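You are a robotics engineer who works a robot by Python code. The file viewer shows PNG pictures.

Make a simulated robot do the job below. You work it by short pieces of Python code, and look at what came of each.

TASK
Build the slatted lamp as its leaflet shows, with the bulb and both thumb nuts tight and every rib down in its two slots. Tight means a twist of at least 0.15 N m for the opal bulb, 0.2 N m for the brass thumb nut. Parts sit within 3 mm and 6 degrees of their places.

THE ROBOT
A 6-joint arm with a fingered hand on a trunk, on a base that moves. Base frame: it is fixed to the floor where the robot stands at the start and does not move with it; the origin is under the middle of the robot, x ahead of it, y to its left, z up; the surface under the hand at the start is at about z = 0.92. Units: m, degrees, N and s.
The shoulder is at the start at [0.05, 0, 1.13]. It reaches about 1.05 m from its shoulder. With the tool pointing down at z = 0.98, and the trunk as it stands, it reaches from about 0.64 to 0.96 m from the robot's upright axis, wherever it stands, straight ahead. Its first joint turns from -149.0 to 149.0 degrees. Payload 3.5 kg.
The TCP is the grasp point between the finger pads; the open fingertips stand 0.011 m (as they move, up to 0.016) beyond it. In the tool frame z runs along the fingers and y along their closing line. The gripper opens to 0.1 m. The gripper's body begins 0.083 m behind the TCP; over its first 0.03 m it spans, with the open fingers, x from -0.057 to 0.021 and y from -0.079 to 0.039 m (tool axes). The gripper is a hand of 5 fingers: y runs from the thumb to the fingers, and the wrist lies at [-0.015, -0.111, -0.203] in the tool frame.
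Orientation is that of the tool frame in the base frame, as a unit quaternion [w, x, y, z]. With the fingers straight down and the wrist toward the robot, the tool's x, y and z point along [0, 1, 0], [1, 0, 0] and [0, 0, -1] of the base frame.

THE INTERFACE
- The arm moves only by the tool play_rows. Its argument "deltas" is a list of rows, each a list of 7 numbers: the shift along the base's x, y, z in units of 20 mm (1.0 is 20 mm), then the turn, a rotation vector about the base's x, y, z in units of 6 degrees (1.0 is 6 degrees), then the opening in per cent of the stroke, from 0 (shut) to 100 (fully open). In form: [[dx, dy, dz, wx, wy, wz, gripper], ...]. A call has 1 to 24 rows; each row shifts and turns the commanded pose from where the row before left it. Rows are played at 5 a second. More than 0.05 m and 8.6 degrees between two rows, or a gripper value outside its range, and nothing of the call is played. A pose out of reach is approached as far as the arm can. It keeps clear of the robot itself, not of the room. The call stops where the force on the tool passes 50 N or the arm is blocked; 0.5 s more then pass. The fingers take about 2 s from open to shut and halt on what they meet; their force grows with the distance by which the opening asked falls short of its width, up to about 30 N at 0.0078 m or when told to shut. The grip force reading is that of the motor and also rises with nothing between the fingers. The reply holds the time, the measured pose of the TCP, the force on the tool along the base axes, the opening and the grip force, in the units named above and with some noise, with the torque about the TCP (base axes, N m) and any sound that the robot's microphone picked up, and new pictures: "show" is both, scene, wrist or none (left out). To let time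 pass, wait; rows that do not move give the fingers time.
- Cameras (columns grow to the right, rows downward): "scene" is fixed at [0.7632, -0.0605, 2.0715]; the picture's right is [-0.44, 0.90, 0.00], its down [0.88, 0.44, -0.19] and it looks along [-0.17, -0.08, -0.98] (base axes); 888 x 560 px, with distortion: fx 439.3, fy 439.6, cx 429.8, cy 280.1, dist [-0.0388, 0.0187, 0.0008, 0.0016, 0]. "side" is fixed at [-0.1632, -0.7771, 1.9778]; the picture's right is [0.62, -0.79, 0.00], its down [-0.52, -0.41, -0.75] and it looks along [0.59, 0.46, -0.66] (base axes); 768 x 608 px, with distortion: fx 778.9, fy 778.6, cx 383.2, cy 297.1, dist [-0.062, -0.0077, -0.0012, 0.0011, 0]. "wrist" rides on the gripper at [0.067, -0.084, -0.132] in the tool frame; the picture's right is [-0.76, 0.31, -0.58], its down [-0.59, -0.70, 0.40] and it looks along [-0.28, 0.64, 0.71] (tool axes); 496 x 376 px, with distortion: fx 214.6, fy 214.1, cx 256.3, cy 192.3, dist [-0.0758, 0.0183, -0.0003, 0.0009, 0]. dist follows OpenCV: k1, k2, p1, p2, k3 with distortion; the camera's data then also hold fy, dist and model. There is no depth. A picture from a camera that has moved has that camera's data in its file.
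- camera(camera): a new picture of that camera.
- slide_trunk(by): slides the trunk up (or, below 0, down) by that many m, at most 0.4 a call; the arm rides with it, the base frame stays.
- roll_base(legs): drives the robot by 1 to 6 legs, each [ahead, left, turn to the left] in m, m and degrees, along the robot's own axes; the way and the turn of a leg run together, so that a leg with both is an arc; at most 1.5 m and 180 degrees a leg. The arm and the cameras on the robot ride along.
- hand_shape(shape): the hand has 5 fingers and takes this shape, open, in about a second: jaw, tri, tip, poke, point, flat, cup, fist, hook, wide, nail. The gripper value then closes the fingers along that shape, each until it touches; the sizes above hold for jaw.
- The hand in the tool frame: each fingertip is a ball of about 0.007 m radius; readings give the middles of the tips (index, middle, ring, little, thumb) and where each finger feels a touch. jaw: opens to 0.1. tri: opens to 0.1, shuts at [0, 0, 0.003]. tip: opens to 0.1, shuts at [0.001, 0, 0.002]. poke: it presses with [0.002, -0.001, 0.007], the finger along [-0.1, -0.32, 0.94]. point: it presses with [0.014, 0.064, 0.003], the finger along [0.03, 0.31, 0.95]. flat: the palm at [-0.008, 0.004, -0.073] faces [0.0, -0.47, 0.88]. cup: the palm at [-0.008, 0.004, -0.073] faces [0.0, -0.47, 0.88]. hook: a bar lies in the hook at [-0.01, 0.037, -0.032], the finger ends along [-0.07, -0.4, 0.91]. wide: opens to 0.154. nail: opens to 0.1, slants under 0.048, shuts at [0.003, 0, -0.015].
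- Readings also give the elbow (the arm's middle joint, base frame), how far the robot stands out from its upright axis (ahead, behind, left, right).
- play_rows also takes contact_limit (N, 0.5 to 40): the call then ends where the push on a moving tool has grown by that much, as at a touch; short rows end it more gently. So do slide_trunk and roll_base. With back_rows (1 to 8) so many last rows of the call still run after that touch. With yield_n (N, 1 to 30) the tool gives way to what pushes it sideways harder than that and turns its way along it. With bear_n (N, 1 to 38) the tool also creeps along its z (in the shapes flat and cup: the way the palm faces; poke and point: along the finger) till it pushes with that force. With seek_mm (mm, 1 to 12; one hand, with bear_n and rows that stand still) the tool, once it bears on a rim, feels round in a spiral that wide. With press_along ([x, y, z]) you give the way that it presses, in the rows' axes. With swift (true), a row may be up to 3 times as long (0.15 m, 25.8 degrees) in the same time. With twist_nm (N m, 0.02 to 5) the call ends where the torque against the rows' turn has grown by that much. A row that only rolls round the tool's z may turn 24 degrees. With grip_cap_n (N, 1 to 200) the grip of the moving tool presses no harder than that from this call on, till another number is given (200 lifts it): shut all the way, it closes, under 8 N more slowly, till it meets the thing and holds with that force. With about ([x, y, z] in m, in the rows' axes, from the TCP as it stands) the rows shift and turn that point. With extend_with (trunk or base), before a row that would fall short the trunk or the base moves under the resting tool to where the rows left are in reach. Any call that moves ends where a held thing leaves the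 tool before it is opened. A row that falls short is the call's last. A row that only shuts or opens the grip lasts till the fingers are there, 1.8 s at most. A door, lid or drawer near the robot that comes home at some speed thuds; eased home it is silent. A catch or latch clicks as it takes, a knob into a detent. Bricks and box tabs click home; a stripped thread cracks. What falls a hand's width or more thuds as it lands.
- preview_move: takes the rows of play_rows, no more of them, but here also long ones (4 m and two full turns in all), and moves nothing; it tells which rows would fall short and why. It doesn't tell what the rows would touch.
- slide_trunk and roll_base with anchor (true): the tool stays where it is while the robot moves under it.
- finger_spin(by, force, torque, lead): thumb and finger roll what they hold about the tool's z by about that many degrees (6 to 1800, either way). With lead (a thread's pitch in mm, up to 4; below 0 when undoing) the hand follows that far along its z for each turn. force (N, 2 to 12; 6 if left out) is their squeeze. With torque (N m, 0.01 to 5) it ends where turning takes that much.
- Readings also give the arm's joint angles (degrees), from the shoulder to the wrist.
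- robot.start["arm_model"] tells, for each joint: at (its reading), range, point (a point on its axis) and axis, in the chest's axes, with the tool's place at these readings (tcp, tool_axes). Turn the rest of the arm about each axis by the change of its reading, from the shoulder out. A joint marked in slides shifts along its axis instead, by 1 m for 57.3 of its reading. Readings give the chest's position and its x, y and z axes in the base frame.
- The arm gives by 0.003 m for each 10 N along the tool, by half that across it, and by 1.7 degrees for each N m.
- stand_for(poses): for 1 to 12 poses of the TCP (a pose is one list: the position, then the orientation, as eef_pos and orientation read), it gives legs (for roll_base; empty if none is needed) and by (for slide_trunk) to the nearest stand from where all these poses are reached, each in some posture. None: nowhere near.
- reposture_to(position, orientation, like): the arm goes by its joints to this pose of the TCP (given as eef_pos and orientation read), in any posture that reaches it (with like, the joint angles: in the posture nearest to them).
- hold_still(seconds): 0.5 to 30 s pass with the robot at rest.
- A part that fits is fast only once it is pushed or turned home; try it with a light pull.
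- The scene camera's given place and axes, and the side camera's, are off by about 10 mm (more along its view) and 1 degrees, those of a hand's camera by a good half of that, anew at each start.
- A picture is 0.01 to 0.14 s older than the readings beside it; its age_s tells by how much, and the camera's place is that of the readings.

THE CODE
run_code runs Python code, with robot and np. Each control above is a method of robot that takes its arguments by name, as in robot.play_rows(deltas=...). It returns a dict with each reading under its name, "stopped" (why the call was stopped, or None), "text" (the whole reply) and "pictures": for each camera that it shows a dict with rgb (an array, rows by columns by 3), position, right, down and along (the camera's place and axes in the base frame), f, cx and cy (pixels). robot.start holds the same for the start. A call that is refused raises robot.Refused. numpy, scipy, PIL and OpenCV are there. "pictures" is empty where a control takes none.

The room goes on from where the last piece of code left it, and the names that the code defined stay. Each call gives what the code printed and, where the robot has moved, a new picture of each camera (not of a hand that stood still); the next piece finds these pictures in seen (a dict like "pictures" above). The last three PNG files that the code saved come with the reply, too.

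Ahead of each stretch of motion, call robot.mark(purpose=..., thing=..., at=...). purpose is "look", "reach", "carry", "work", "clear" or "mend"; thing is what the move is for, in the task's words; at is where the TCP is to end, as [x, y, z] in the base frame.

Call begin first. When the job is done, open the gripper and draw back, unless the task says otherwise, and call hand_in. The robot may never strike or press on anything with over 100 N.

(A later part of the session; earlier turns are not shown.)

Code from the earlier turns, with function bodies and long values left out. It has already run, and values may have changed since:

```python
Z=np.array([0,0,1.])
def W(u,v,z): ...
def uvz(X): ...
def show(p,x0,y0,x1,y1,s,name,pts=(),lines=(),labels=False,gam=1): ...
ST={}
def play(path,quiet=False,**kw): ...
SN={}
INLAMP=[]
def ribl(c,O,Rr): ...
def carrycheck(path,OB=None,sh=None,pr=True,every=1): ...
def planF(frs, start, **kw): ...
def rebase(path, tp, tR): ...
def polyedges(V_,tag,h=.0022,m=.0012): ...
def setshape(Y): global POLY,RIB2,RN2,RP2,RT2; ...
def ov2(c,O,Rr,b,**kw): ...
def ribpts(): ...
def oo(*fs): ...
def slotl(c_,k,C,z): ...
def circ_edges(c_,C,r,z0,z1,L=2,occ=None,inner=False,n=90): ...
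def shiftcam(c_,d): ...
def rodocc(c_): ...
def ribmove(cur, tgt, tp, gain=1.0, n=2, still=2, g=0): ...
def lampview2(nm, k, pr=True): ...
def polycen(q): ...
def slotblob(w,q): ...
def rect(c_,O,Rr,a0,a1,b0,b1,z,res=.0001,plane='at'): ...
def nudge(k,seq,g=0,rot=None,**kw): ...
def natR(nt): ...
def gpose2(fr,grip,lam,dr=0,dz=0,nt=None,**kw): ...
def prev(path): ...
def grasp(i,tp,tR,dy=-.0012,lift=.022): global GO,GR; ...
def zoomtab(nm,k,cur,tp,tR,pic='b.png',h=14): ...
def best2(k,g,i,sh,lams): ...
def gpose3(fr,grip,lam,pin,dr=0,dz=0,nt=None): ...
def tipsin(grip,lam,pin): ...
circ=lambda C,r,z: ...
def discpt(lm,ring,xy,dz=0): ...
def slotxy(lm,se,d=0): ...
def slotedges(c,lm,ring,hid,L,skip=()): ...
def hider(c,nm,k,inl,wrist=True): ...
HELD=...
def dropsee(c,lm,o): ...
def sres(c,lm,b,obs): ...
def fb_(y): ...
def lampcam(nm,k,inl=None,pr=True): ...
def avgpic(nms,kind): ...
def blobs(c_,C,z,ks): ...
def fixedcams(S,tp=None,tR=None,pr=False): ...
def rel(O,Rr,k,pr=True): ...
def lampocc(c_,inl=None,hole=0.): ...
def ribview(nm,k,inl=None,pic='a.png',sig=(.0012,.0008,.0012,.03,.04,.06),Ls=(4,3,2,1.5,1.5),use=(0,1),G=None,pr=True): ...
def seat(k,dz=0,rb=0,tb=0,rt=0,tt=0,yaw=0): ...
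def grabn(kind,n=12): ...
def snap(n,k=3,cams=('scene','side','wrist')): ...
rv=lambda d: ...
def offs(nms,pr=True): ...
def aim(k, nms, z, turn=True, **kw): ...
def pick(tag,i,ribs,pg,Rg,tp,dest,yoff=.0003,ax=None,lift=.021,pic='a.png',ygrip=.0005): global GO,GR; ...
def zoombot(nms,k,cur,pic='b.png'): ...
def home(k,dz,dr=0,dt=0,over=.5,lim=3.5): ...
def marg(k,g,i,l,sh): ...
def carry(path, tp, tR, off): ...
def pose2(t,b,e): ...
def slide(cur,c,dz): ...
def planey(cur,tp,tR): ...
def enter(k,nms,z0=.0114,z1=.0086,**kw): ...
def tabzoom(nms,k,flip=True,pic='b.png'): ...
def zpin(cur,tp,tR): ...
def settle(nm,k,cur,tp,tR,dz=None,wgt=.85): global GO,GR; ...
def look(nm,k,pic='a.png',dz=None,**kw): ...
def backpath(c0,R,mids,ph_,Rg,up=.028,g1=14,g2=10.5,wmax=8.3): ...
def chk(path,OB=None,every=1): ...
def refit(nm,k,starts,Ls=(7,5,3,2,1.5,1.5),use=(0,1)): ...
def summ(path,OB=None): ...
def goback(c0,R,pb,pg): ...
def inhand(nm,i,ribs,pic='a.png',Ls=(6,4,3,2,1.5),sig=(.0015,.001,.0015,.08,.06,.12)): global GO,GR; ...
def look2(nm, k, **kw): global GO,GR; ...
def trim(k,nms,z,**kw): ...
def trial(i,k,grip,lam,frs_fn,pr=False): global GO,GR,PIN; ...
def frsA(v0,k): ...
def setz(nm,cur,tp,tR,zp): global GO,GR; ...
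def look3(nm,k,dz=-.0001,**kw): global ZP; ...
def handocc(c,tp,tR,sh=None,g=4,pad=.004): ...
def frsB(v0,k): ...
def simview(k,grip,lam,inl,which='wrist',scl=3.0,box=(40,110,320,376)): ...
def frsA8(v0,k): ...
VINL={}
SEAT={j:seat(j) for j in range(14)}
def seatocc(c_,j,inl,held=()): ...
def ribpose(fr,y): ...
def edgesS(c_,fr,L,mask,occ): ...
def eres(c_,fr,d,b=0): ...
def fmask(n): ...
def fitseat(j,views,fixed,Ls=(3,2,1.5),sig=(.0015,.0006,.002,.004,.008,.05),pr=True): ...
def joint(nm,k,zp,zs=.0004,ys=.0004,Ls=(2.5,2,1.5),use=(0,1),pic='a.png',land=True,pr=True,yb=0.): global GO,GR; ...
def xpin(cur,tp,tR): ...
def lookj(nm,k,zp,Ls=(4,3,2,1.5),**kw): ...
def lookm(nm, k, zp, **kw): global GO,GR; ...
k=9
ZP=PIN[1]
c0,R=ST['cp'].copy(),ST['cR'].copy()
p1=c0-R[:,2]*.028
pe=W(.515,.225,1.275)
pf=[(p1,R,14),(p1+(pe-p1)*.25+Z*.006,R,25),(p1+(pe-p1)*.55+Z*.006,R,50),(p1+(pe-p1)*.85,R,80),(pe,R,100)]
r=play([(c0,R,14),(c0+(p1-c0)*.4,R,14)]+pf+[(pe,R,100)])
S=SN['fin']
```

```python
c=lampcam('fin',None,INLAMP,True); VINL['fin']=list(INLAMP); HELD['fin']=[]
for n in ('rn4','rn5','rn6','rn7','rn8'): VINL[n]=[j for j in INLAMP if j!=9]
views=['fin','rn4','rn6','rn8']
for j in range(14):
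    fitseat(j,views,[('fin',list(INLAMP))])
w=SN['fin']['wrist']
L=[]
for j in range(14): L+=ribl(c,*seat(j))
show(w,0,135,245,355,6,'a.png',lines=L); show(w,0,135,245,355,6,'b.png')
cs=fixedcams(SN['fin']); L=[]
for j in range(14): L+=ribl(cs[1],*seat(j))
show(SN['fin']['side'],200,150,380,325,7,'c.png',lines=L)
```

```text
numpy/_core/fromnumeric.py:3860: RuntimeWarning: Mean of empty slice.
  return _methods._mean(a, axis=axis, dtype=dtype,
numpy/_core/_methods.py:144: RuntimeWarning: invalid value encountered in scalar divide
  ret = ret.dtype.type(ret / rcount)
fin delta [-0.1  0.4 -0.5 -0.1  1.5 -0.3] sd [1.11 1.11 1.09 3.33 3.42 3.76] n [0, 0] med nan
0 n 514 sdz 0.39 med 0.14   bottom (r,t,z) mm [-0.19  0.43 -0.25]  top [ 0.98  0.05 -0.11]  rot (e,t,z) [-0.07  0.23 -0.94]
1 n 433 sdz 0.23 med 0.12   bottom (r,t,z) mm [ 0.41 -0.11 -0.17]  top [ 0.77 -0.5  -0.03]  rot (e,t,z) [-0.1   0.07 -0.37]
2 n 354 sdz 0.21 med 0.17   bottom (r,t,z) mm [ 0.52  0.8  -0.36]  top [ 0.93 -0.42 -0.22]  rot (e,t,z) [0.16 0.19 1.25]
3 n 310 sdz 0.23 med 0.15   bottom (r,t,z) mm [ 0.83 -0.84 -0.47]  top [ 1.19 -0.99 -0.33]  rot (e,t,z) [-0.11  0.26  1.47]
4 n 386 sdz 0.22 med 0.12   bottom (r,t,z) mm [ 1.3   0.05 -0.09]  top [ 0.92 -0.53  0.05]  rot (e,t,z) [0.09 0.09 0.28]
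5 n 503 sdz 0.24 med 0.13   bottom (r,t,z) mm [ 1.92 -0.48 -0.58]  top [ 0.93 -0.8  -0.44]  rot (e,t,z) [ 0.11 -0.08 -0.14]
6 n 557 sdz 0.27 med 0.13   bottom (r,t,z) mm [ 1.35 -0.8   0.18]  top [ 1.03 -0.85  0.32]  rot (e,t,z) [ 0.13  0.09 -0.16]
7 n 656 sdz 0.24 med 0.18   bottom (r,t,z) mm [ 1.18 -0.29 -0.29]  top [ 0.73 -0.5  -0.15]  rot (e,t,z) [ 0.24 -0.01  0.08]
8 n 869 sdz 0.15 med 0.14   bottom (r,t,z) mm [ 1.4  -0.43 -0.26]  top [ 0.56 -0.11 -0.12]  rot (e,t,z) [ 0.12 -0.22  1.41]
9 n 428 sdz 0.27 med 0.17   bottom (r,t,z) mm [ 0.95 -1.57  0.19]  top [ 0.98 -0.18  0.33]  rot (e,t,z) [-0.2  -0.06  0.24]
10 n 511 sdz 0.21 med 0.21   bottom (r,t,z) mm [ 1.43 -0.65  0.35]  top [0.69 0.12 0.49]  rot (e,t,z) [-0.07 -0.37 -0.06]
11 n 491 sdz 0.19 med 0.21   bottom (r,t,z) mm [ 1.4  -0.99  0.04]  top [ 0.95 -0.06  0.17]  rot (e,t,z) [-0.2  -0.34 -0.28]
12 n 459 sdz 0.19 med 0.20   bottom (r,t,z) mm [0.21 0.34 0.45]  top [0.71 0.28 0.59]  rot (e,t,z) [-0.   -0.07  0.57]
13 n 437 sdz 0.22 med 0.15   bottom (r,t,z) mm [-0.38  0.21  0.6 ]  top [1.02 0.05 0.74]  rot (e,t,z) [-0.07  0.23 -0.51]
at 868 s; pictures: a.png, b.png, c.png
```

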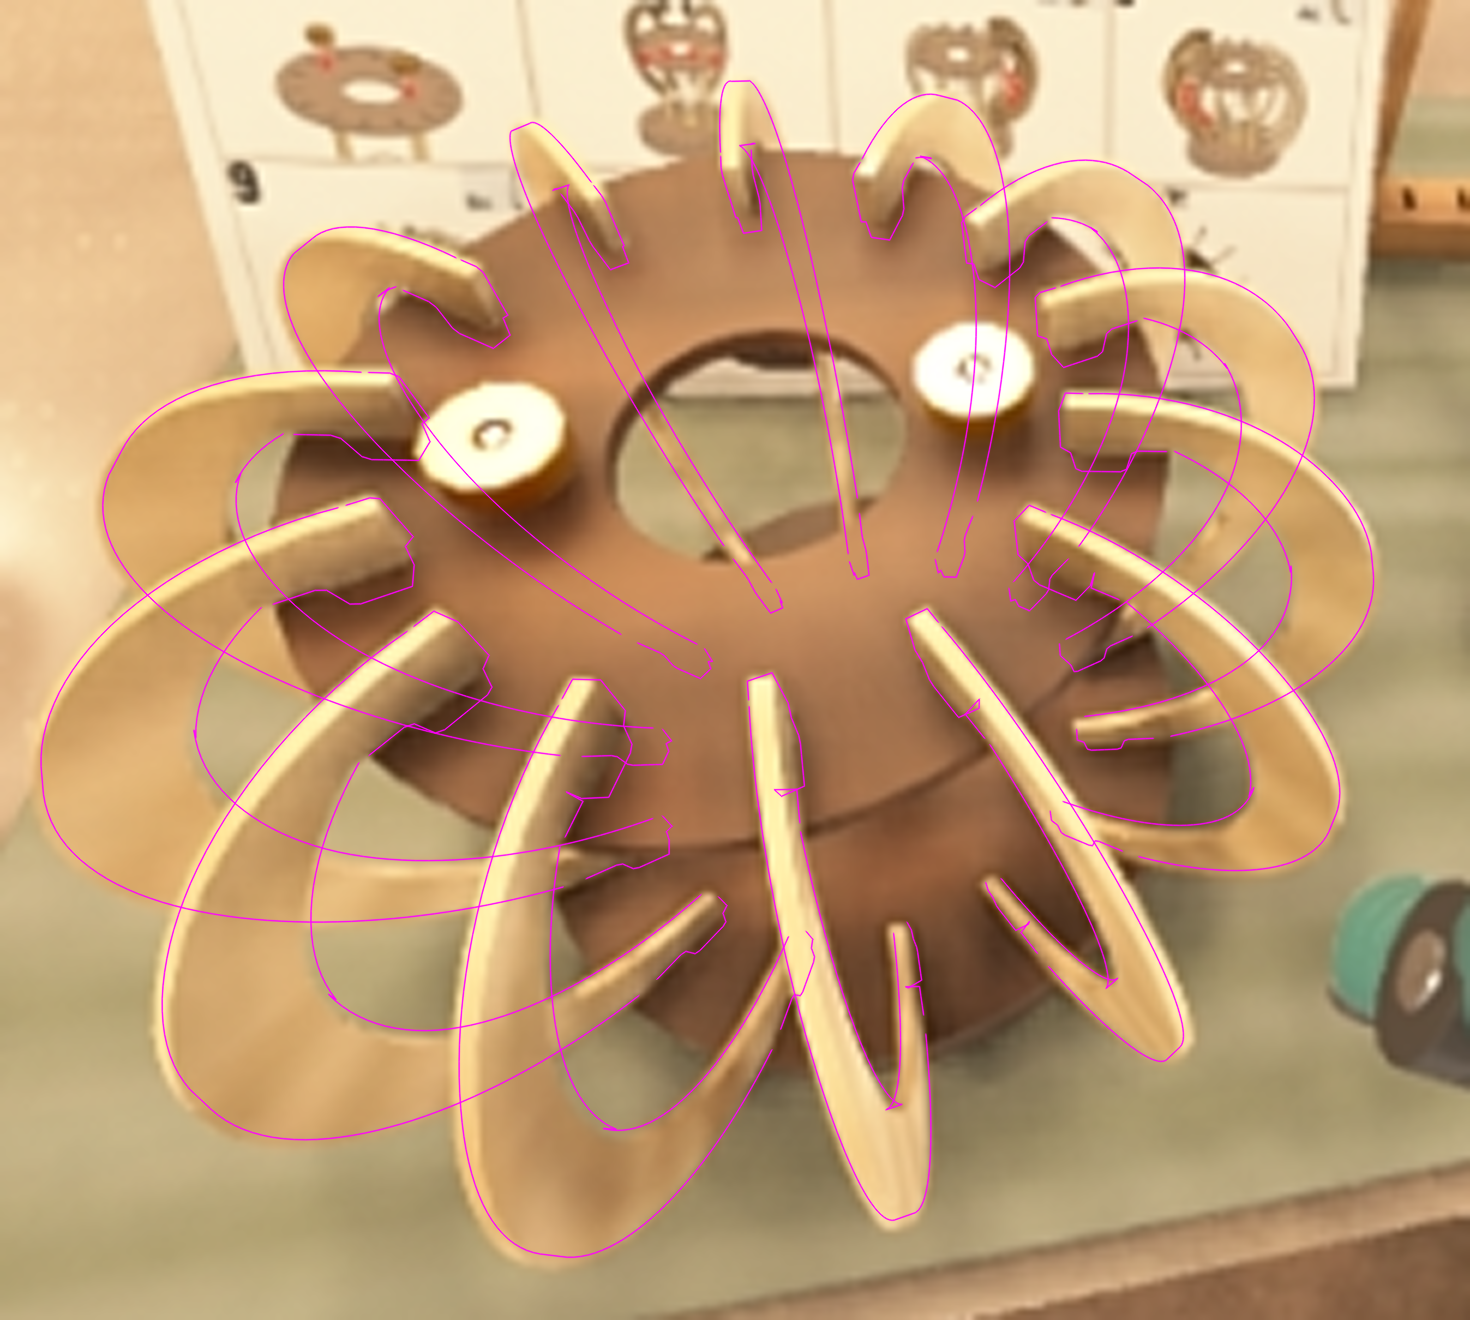

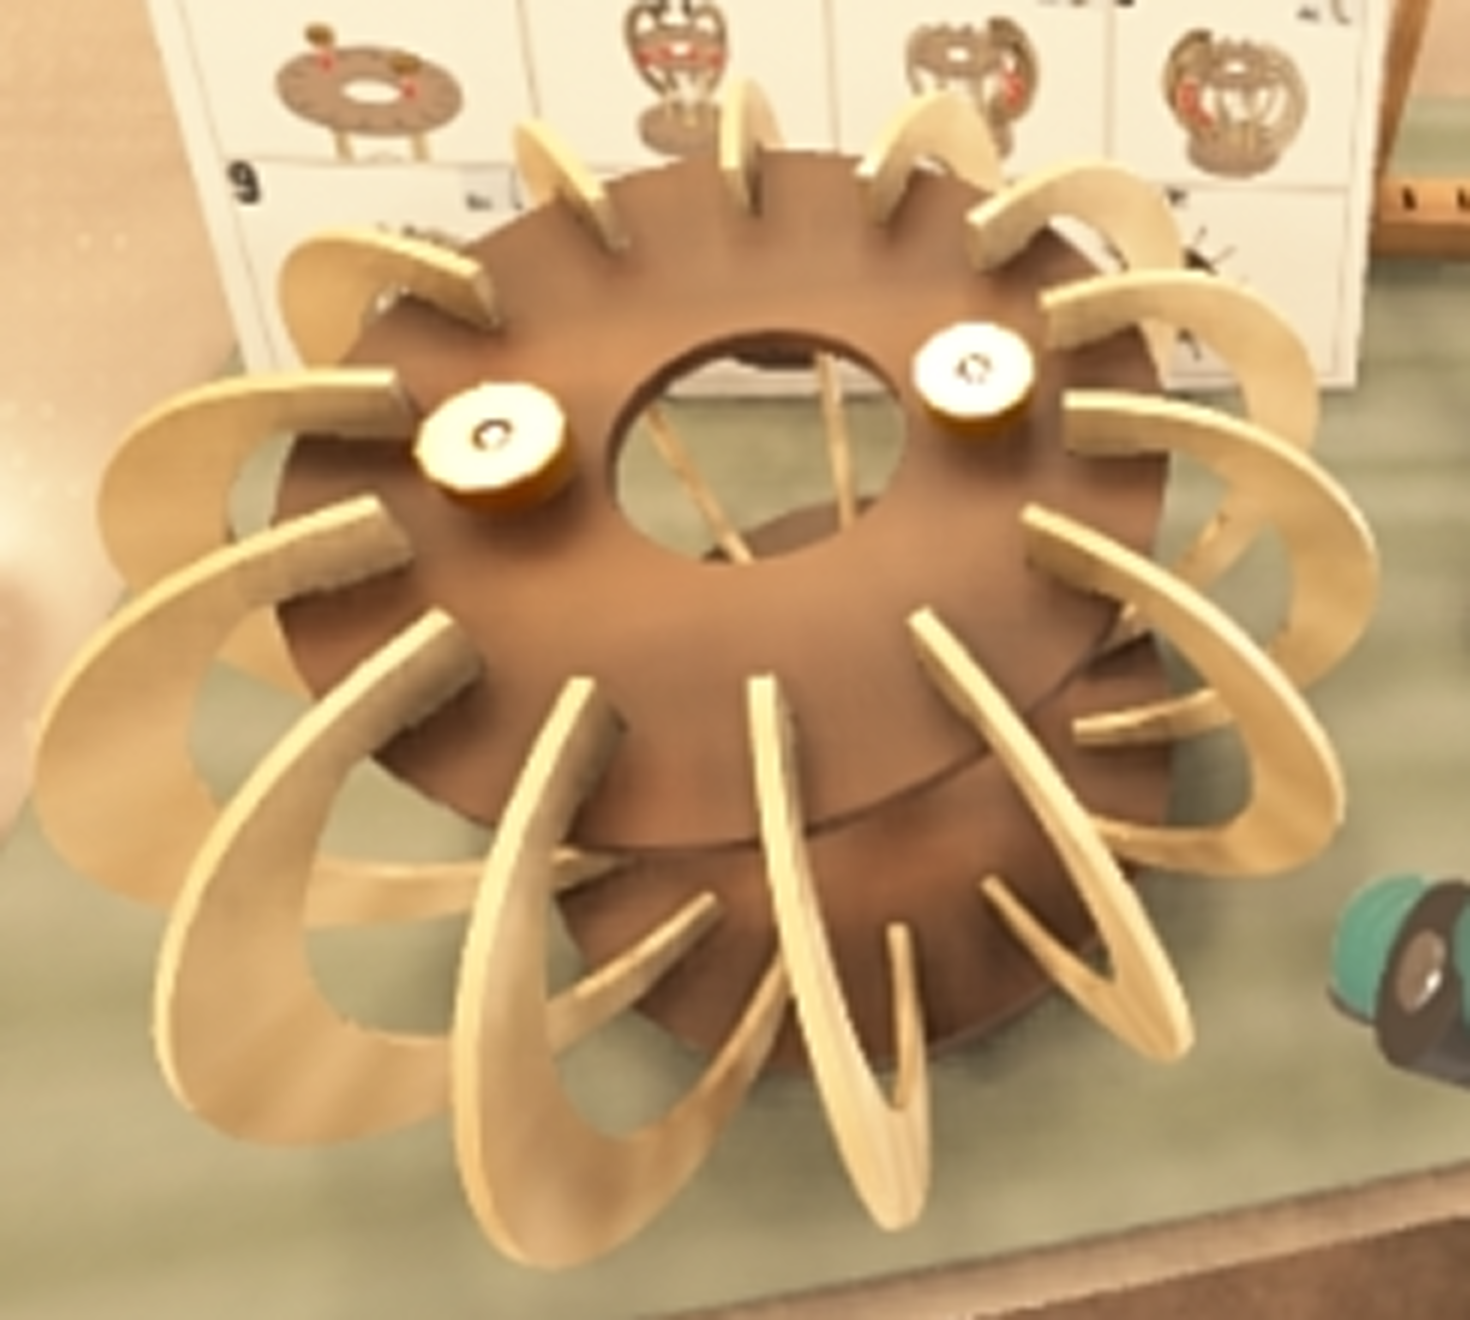

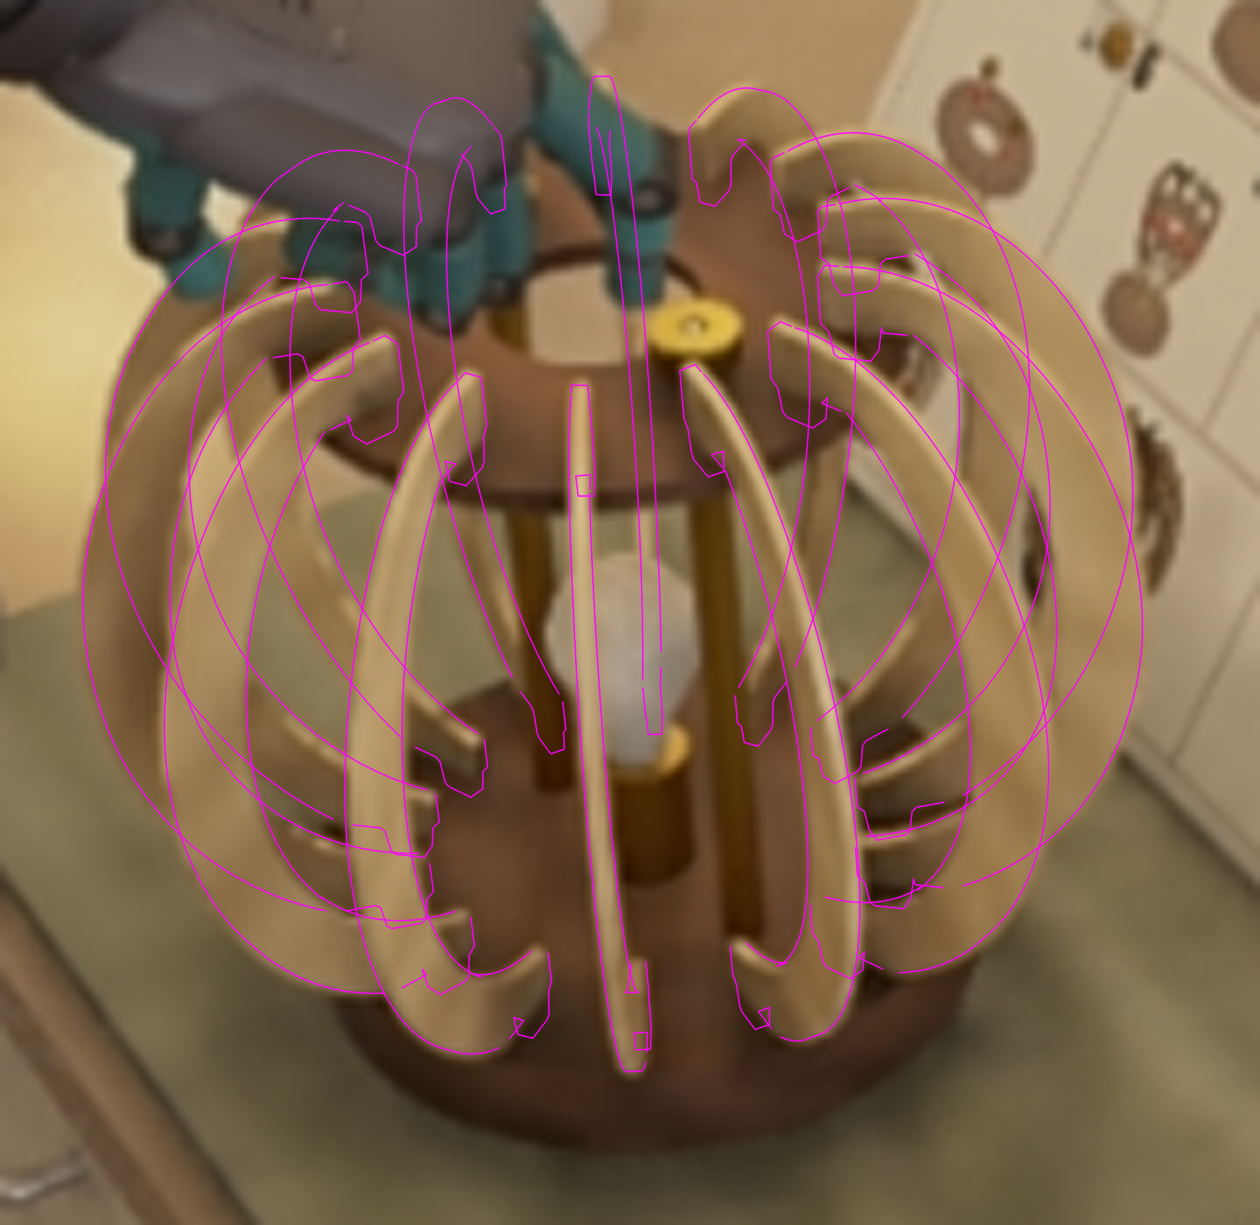

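```python
from PIL import Image
r=robot.camera(camera='scene'); print(r['text'][:600])
p0=robot.start['pictures']; print(p0.keys())
a=p0['scene']['rgb']; b=r['pictures']['scene']['rgb']
Image.fromarray(np.vstack([a[30:560,0:700],b[30:560,0:700]])).resize((1260,1908),Image.LANCZOS).save('a.png')
show(SN['fin']['side'],315,80,490,310,6,'b.png')
sc=Image.fromarray(np.asarray(SN['fin']['scene']['rgb']).astype(np.uint8)).crop((330,350,560,560)).resize((1380,1260),Image.LANCZOS).rotate(-130,expand=True,resample=Image.BICUBIC); sc.save('c.png')
```

```text
taken
dict_keys(['scene', 'wrist', 'side'])
at 868 s; pictures: a.png, b.png, c.png
```

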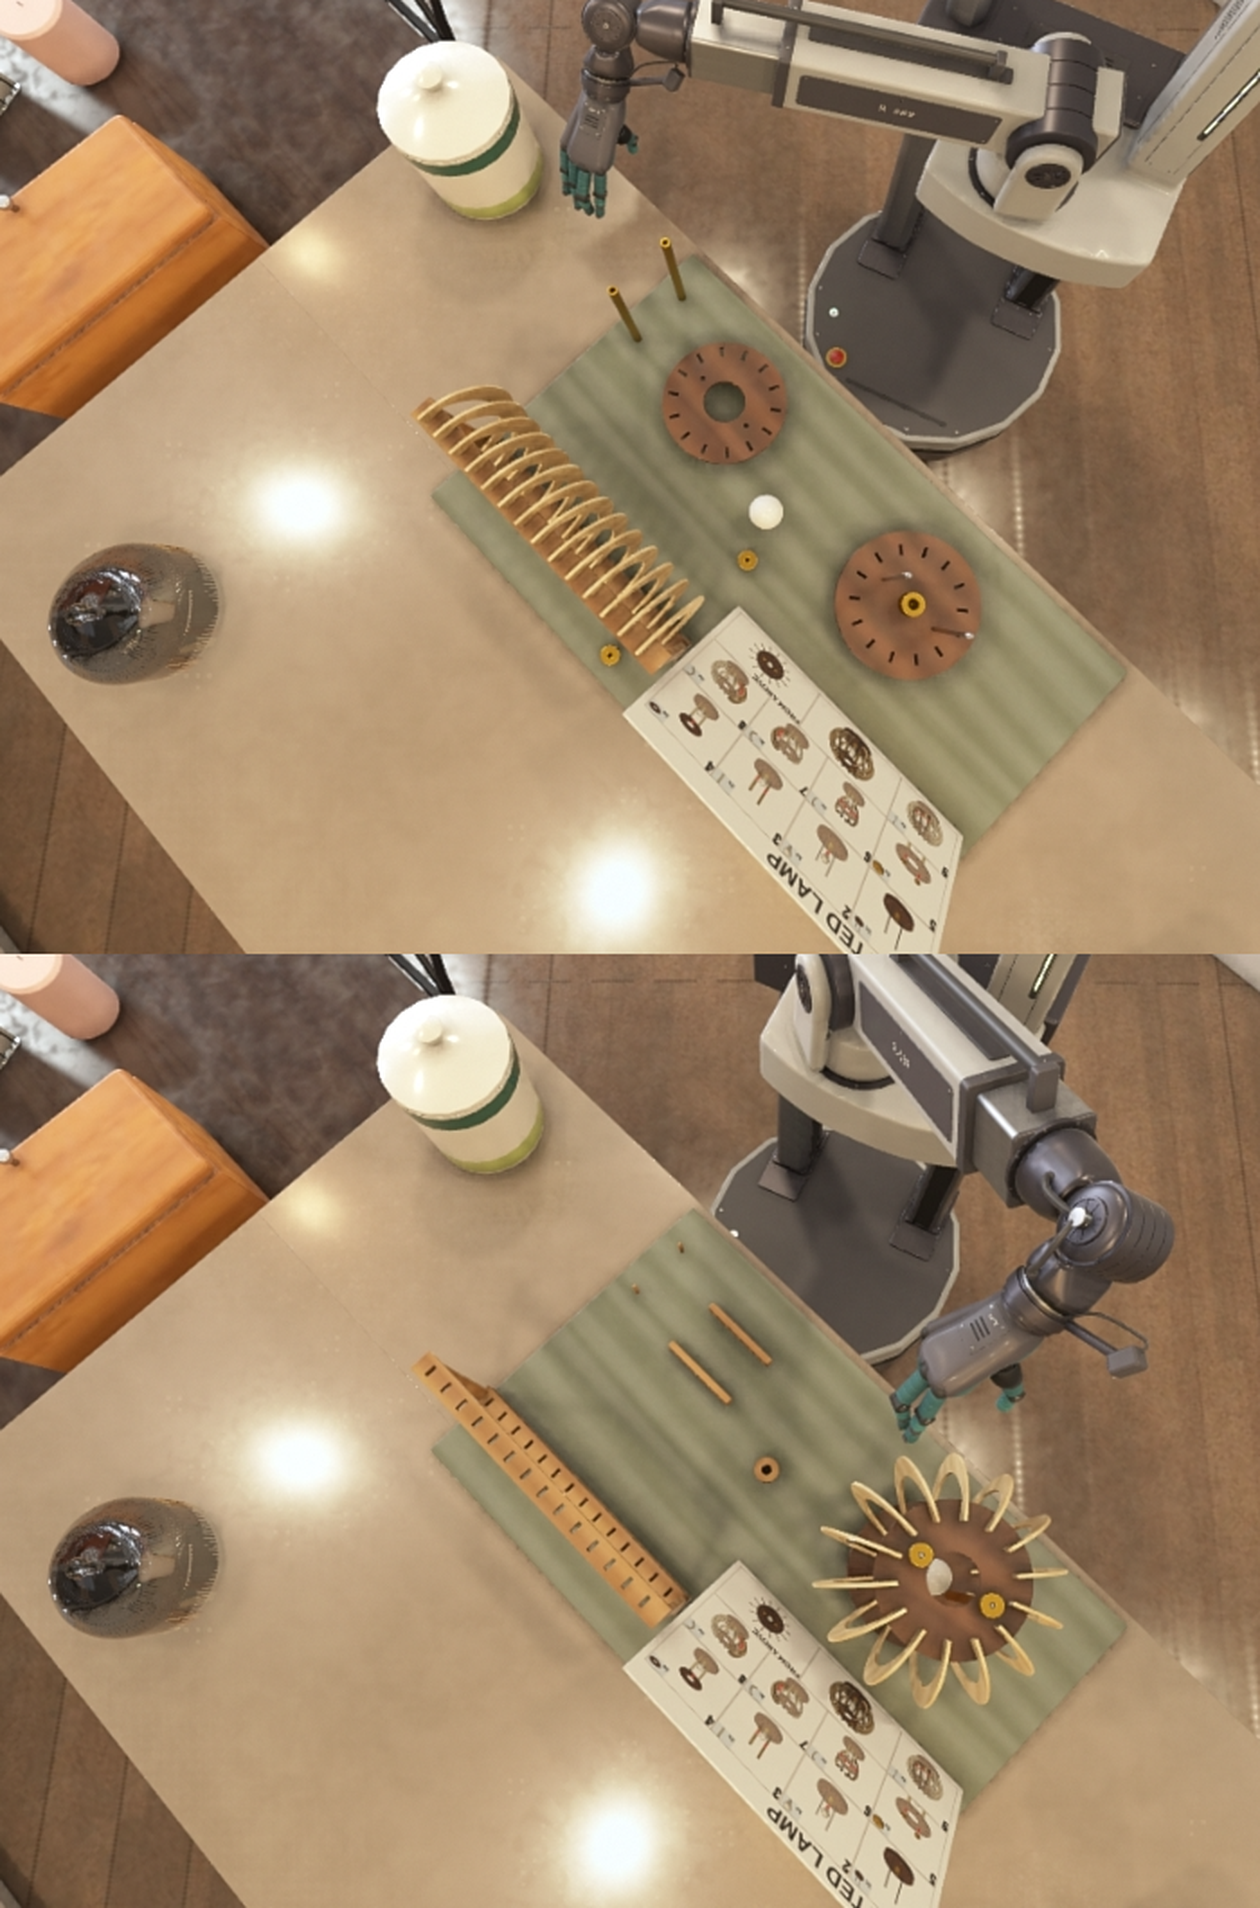

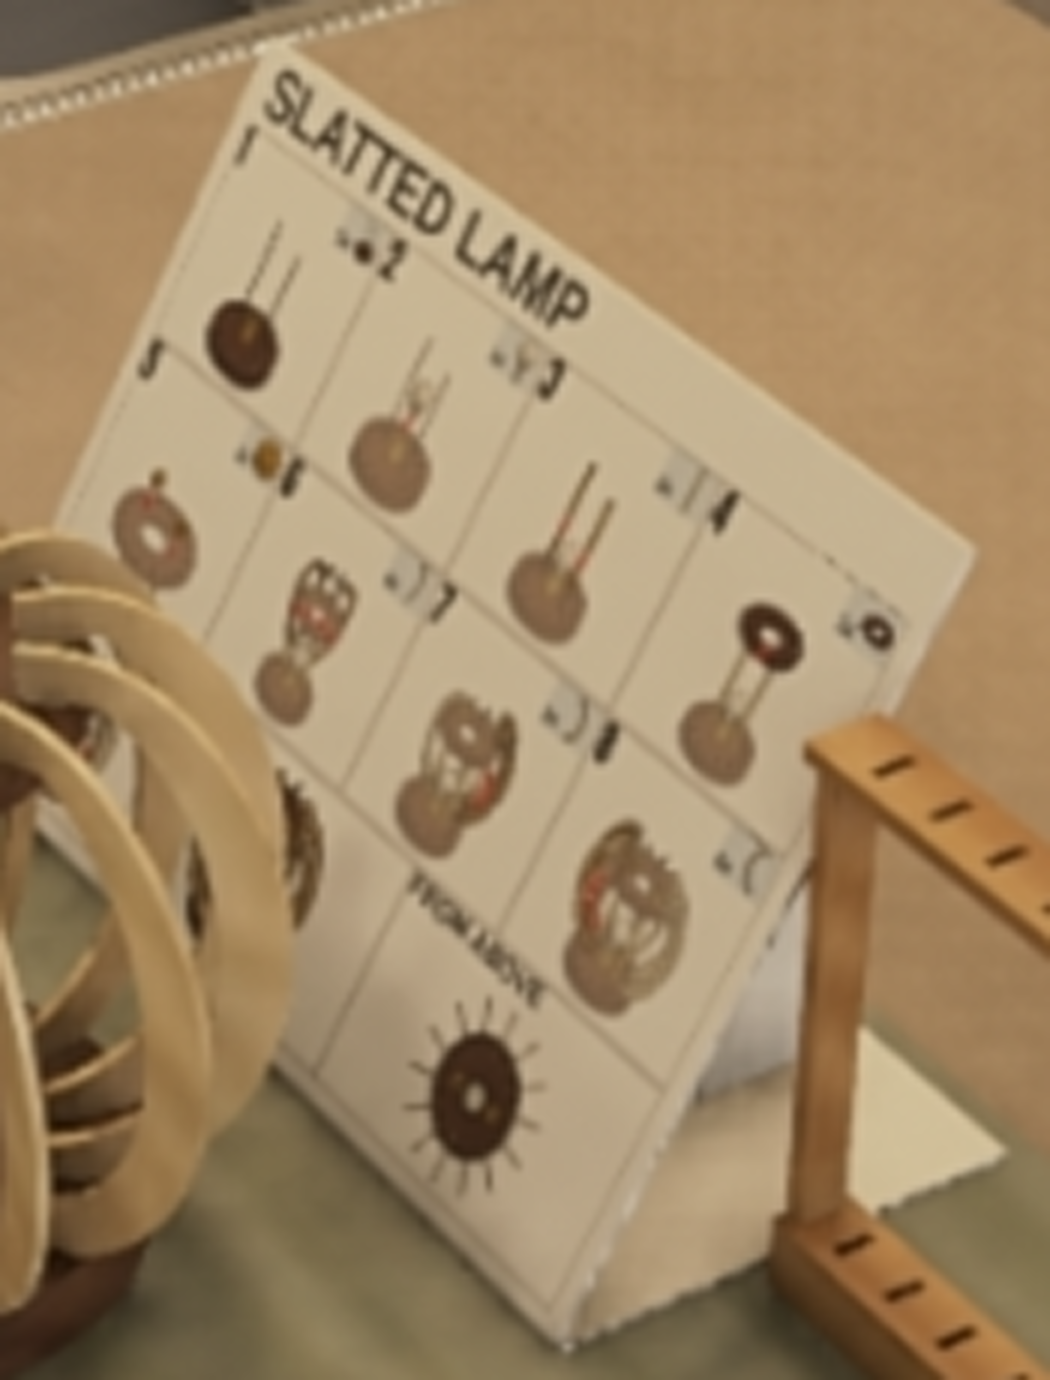

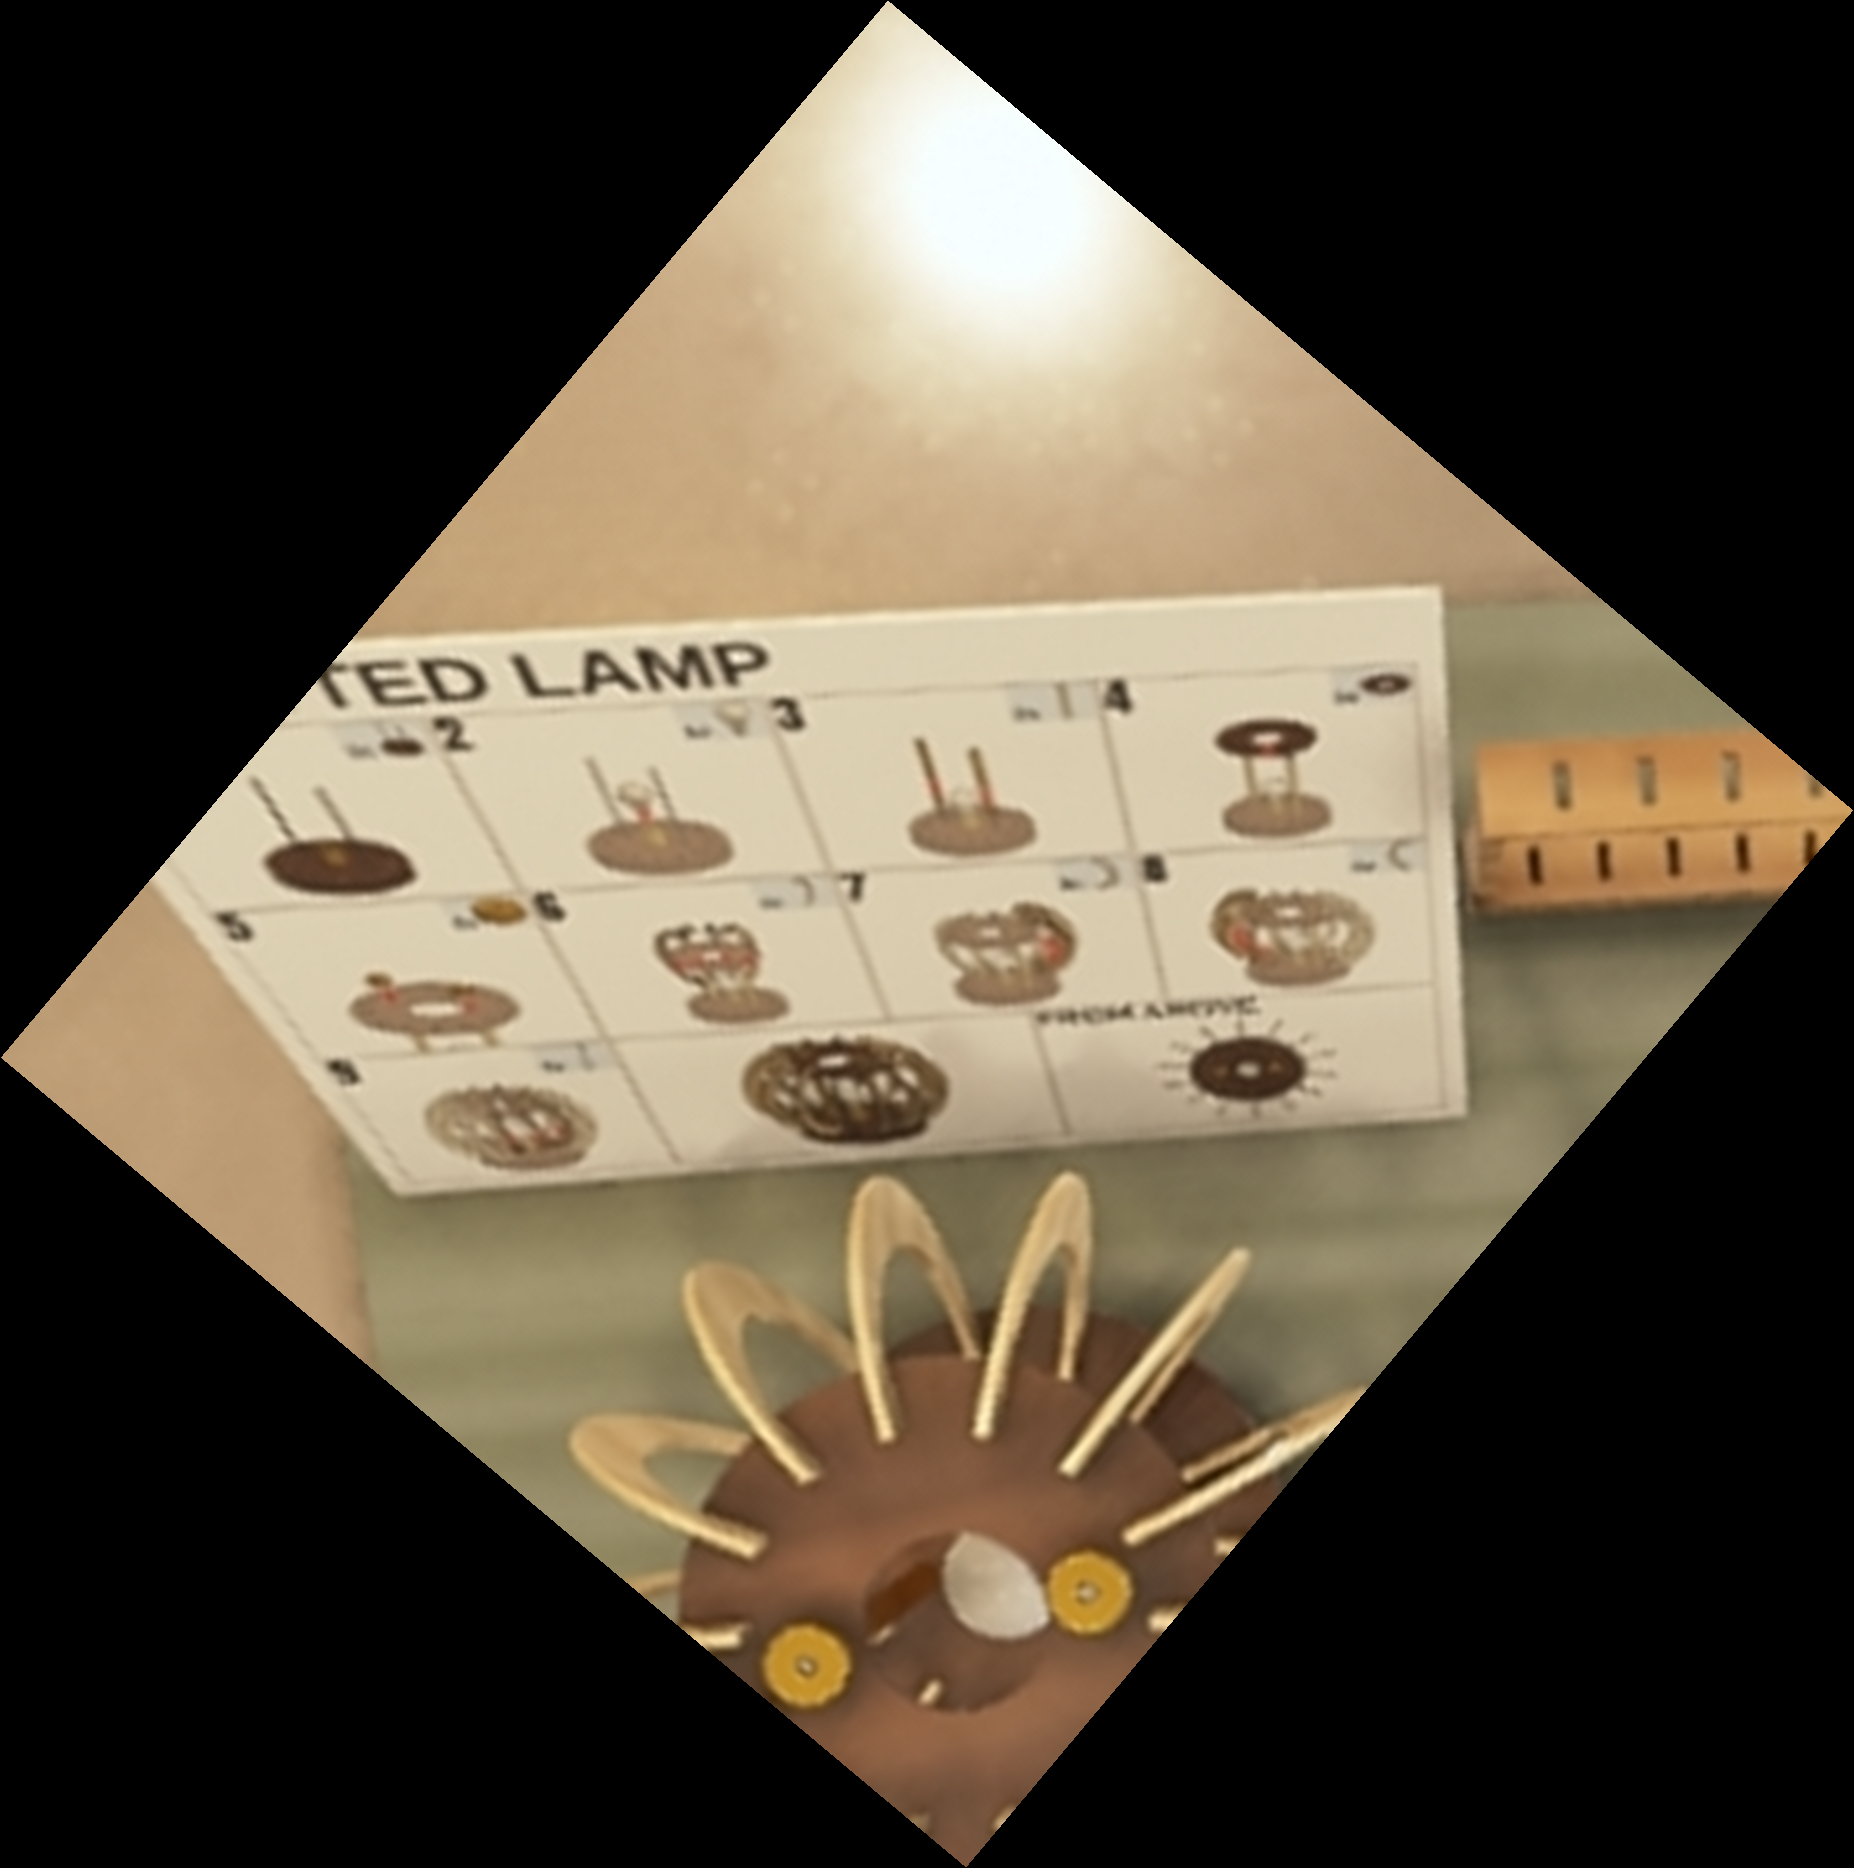

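Request:
hand_in()

```text
Handed in.
```

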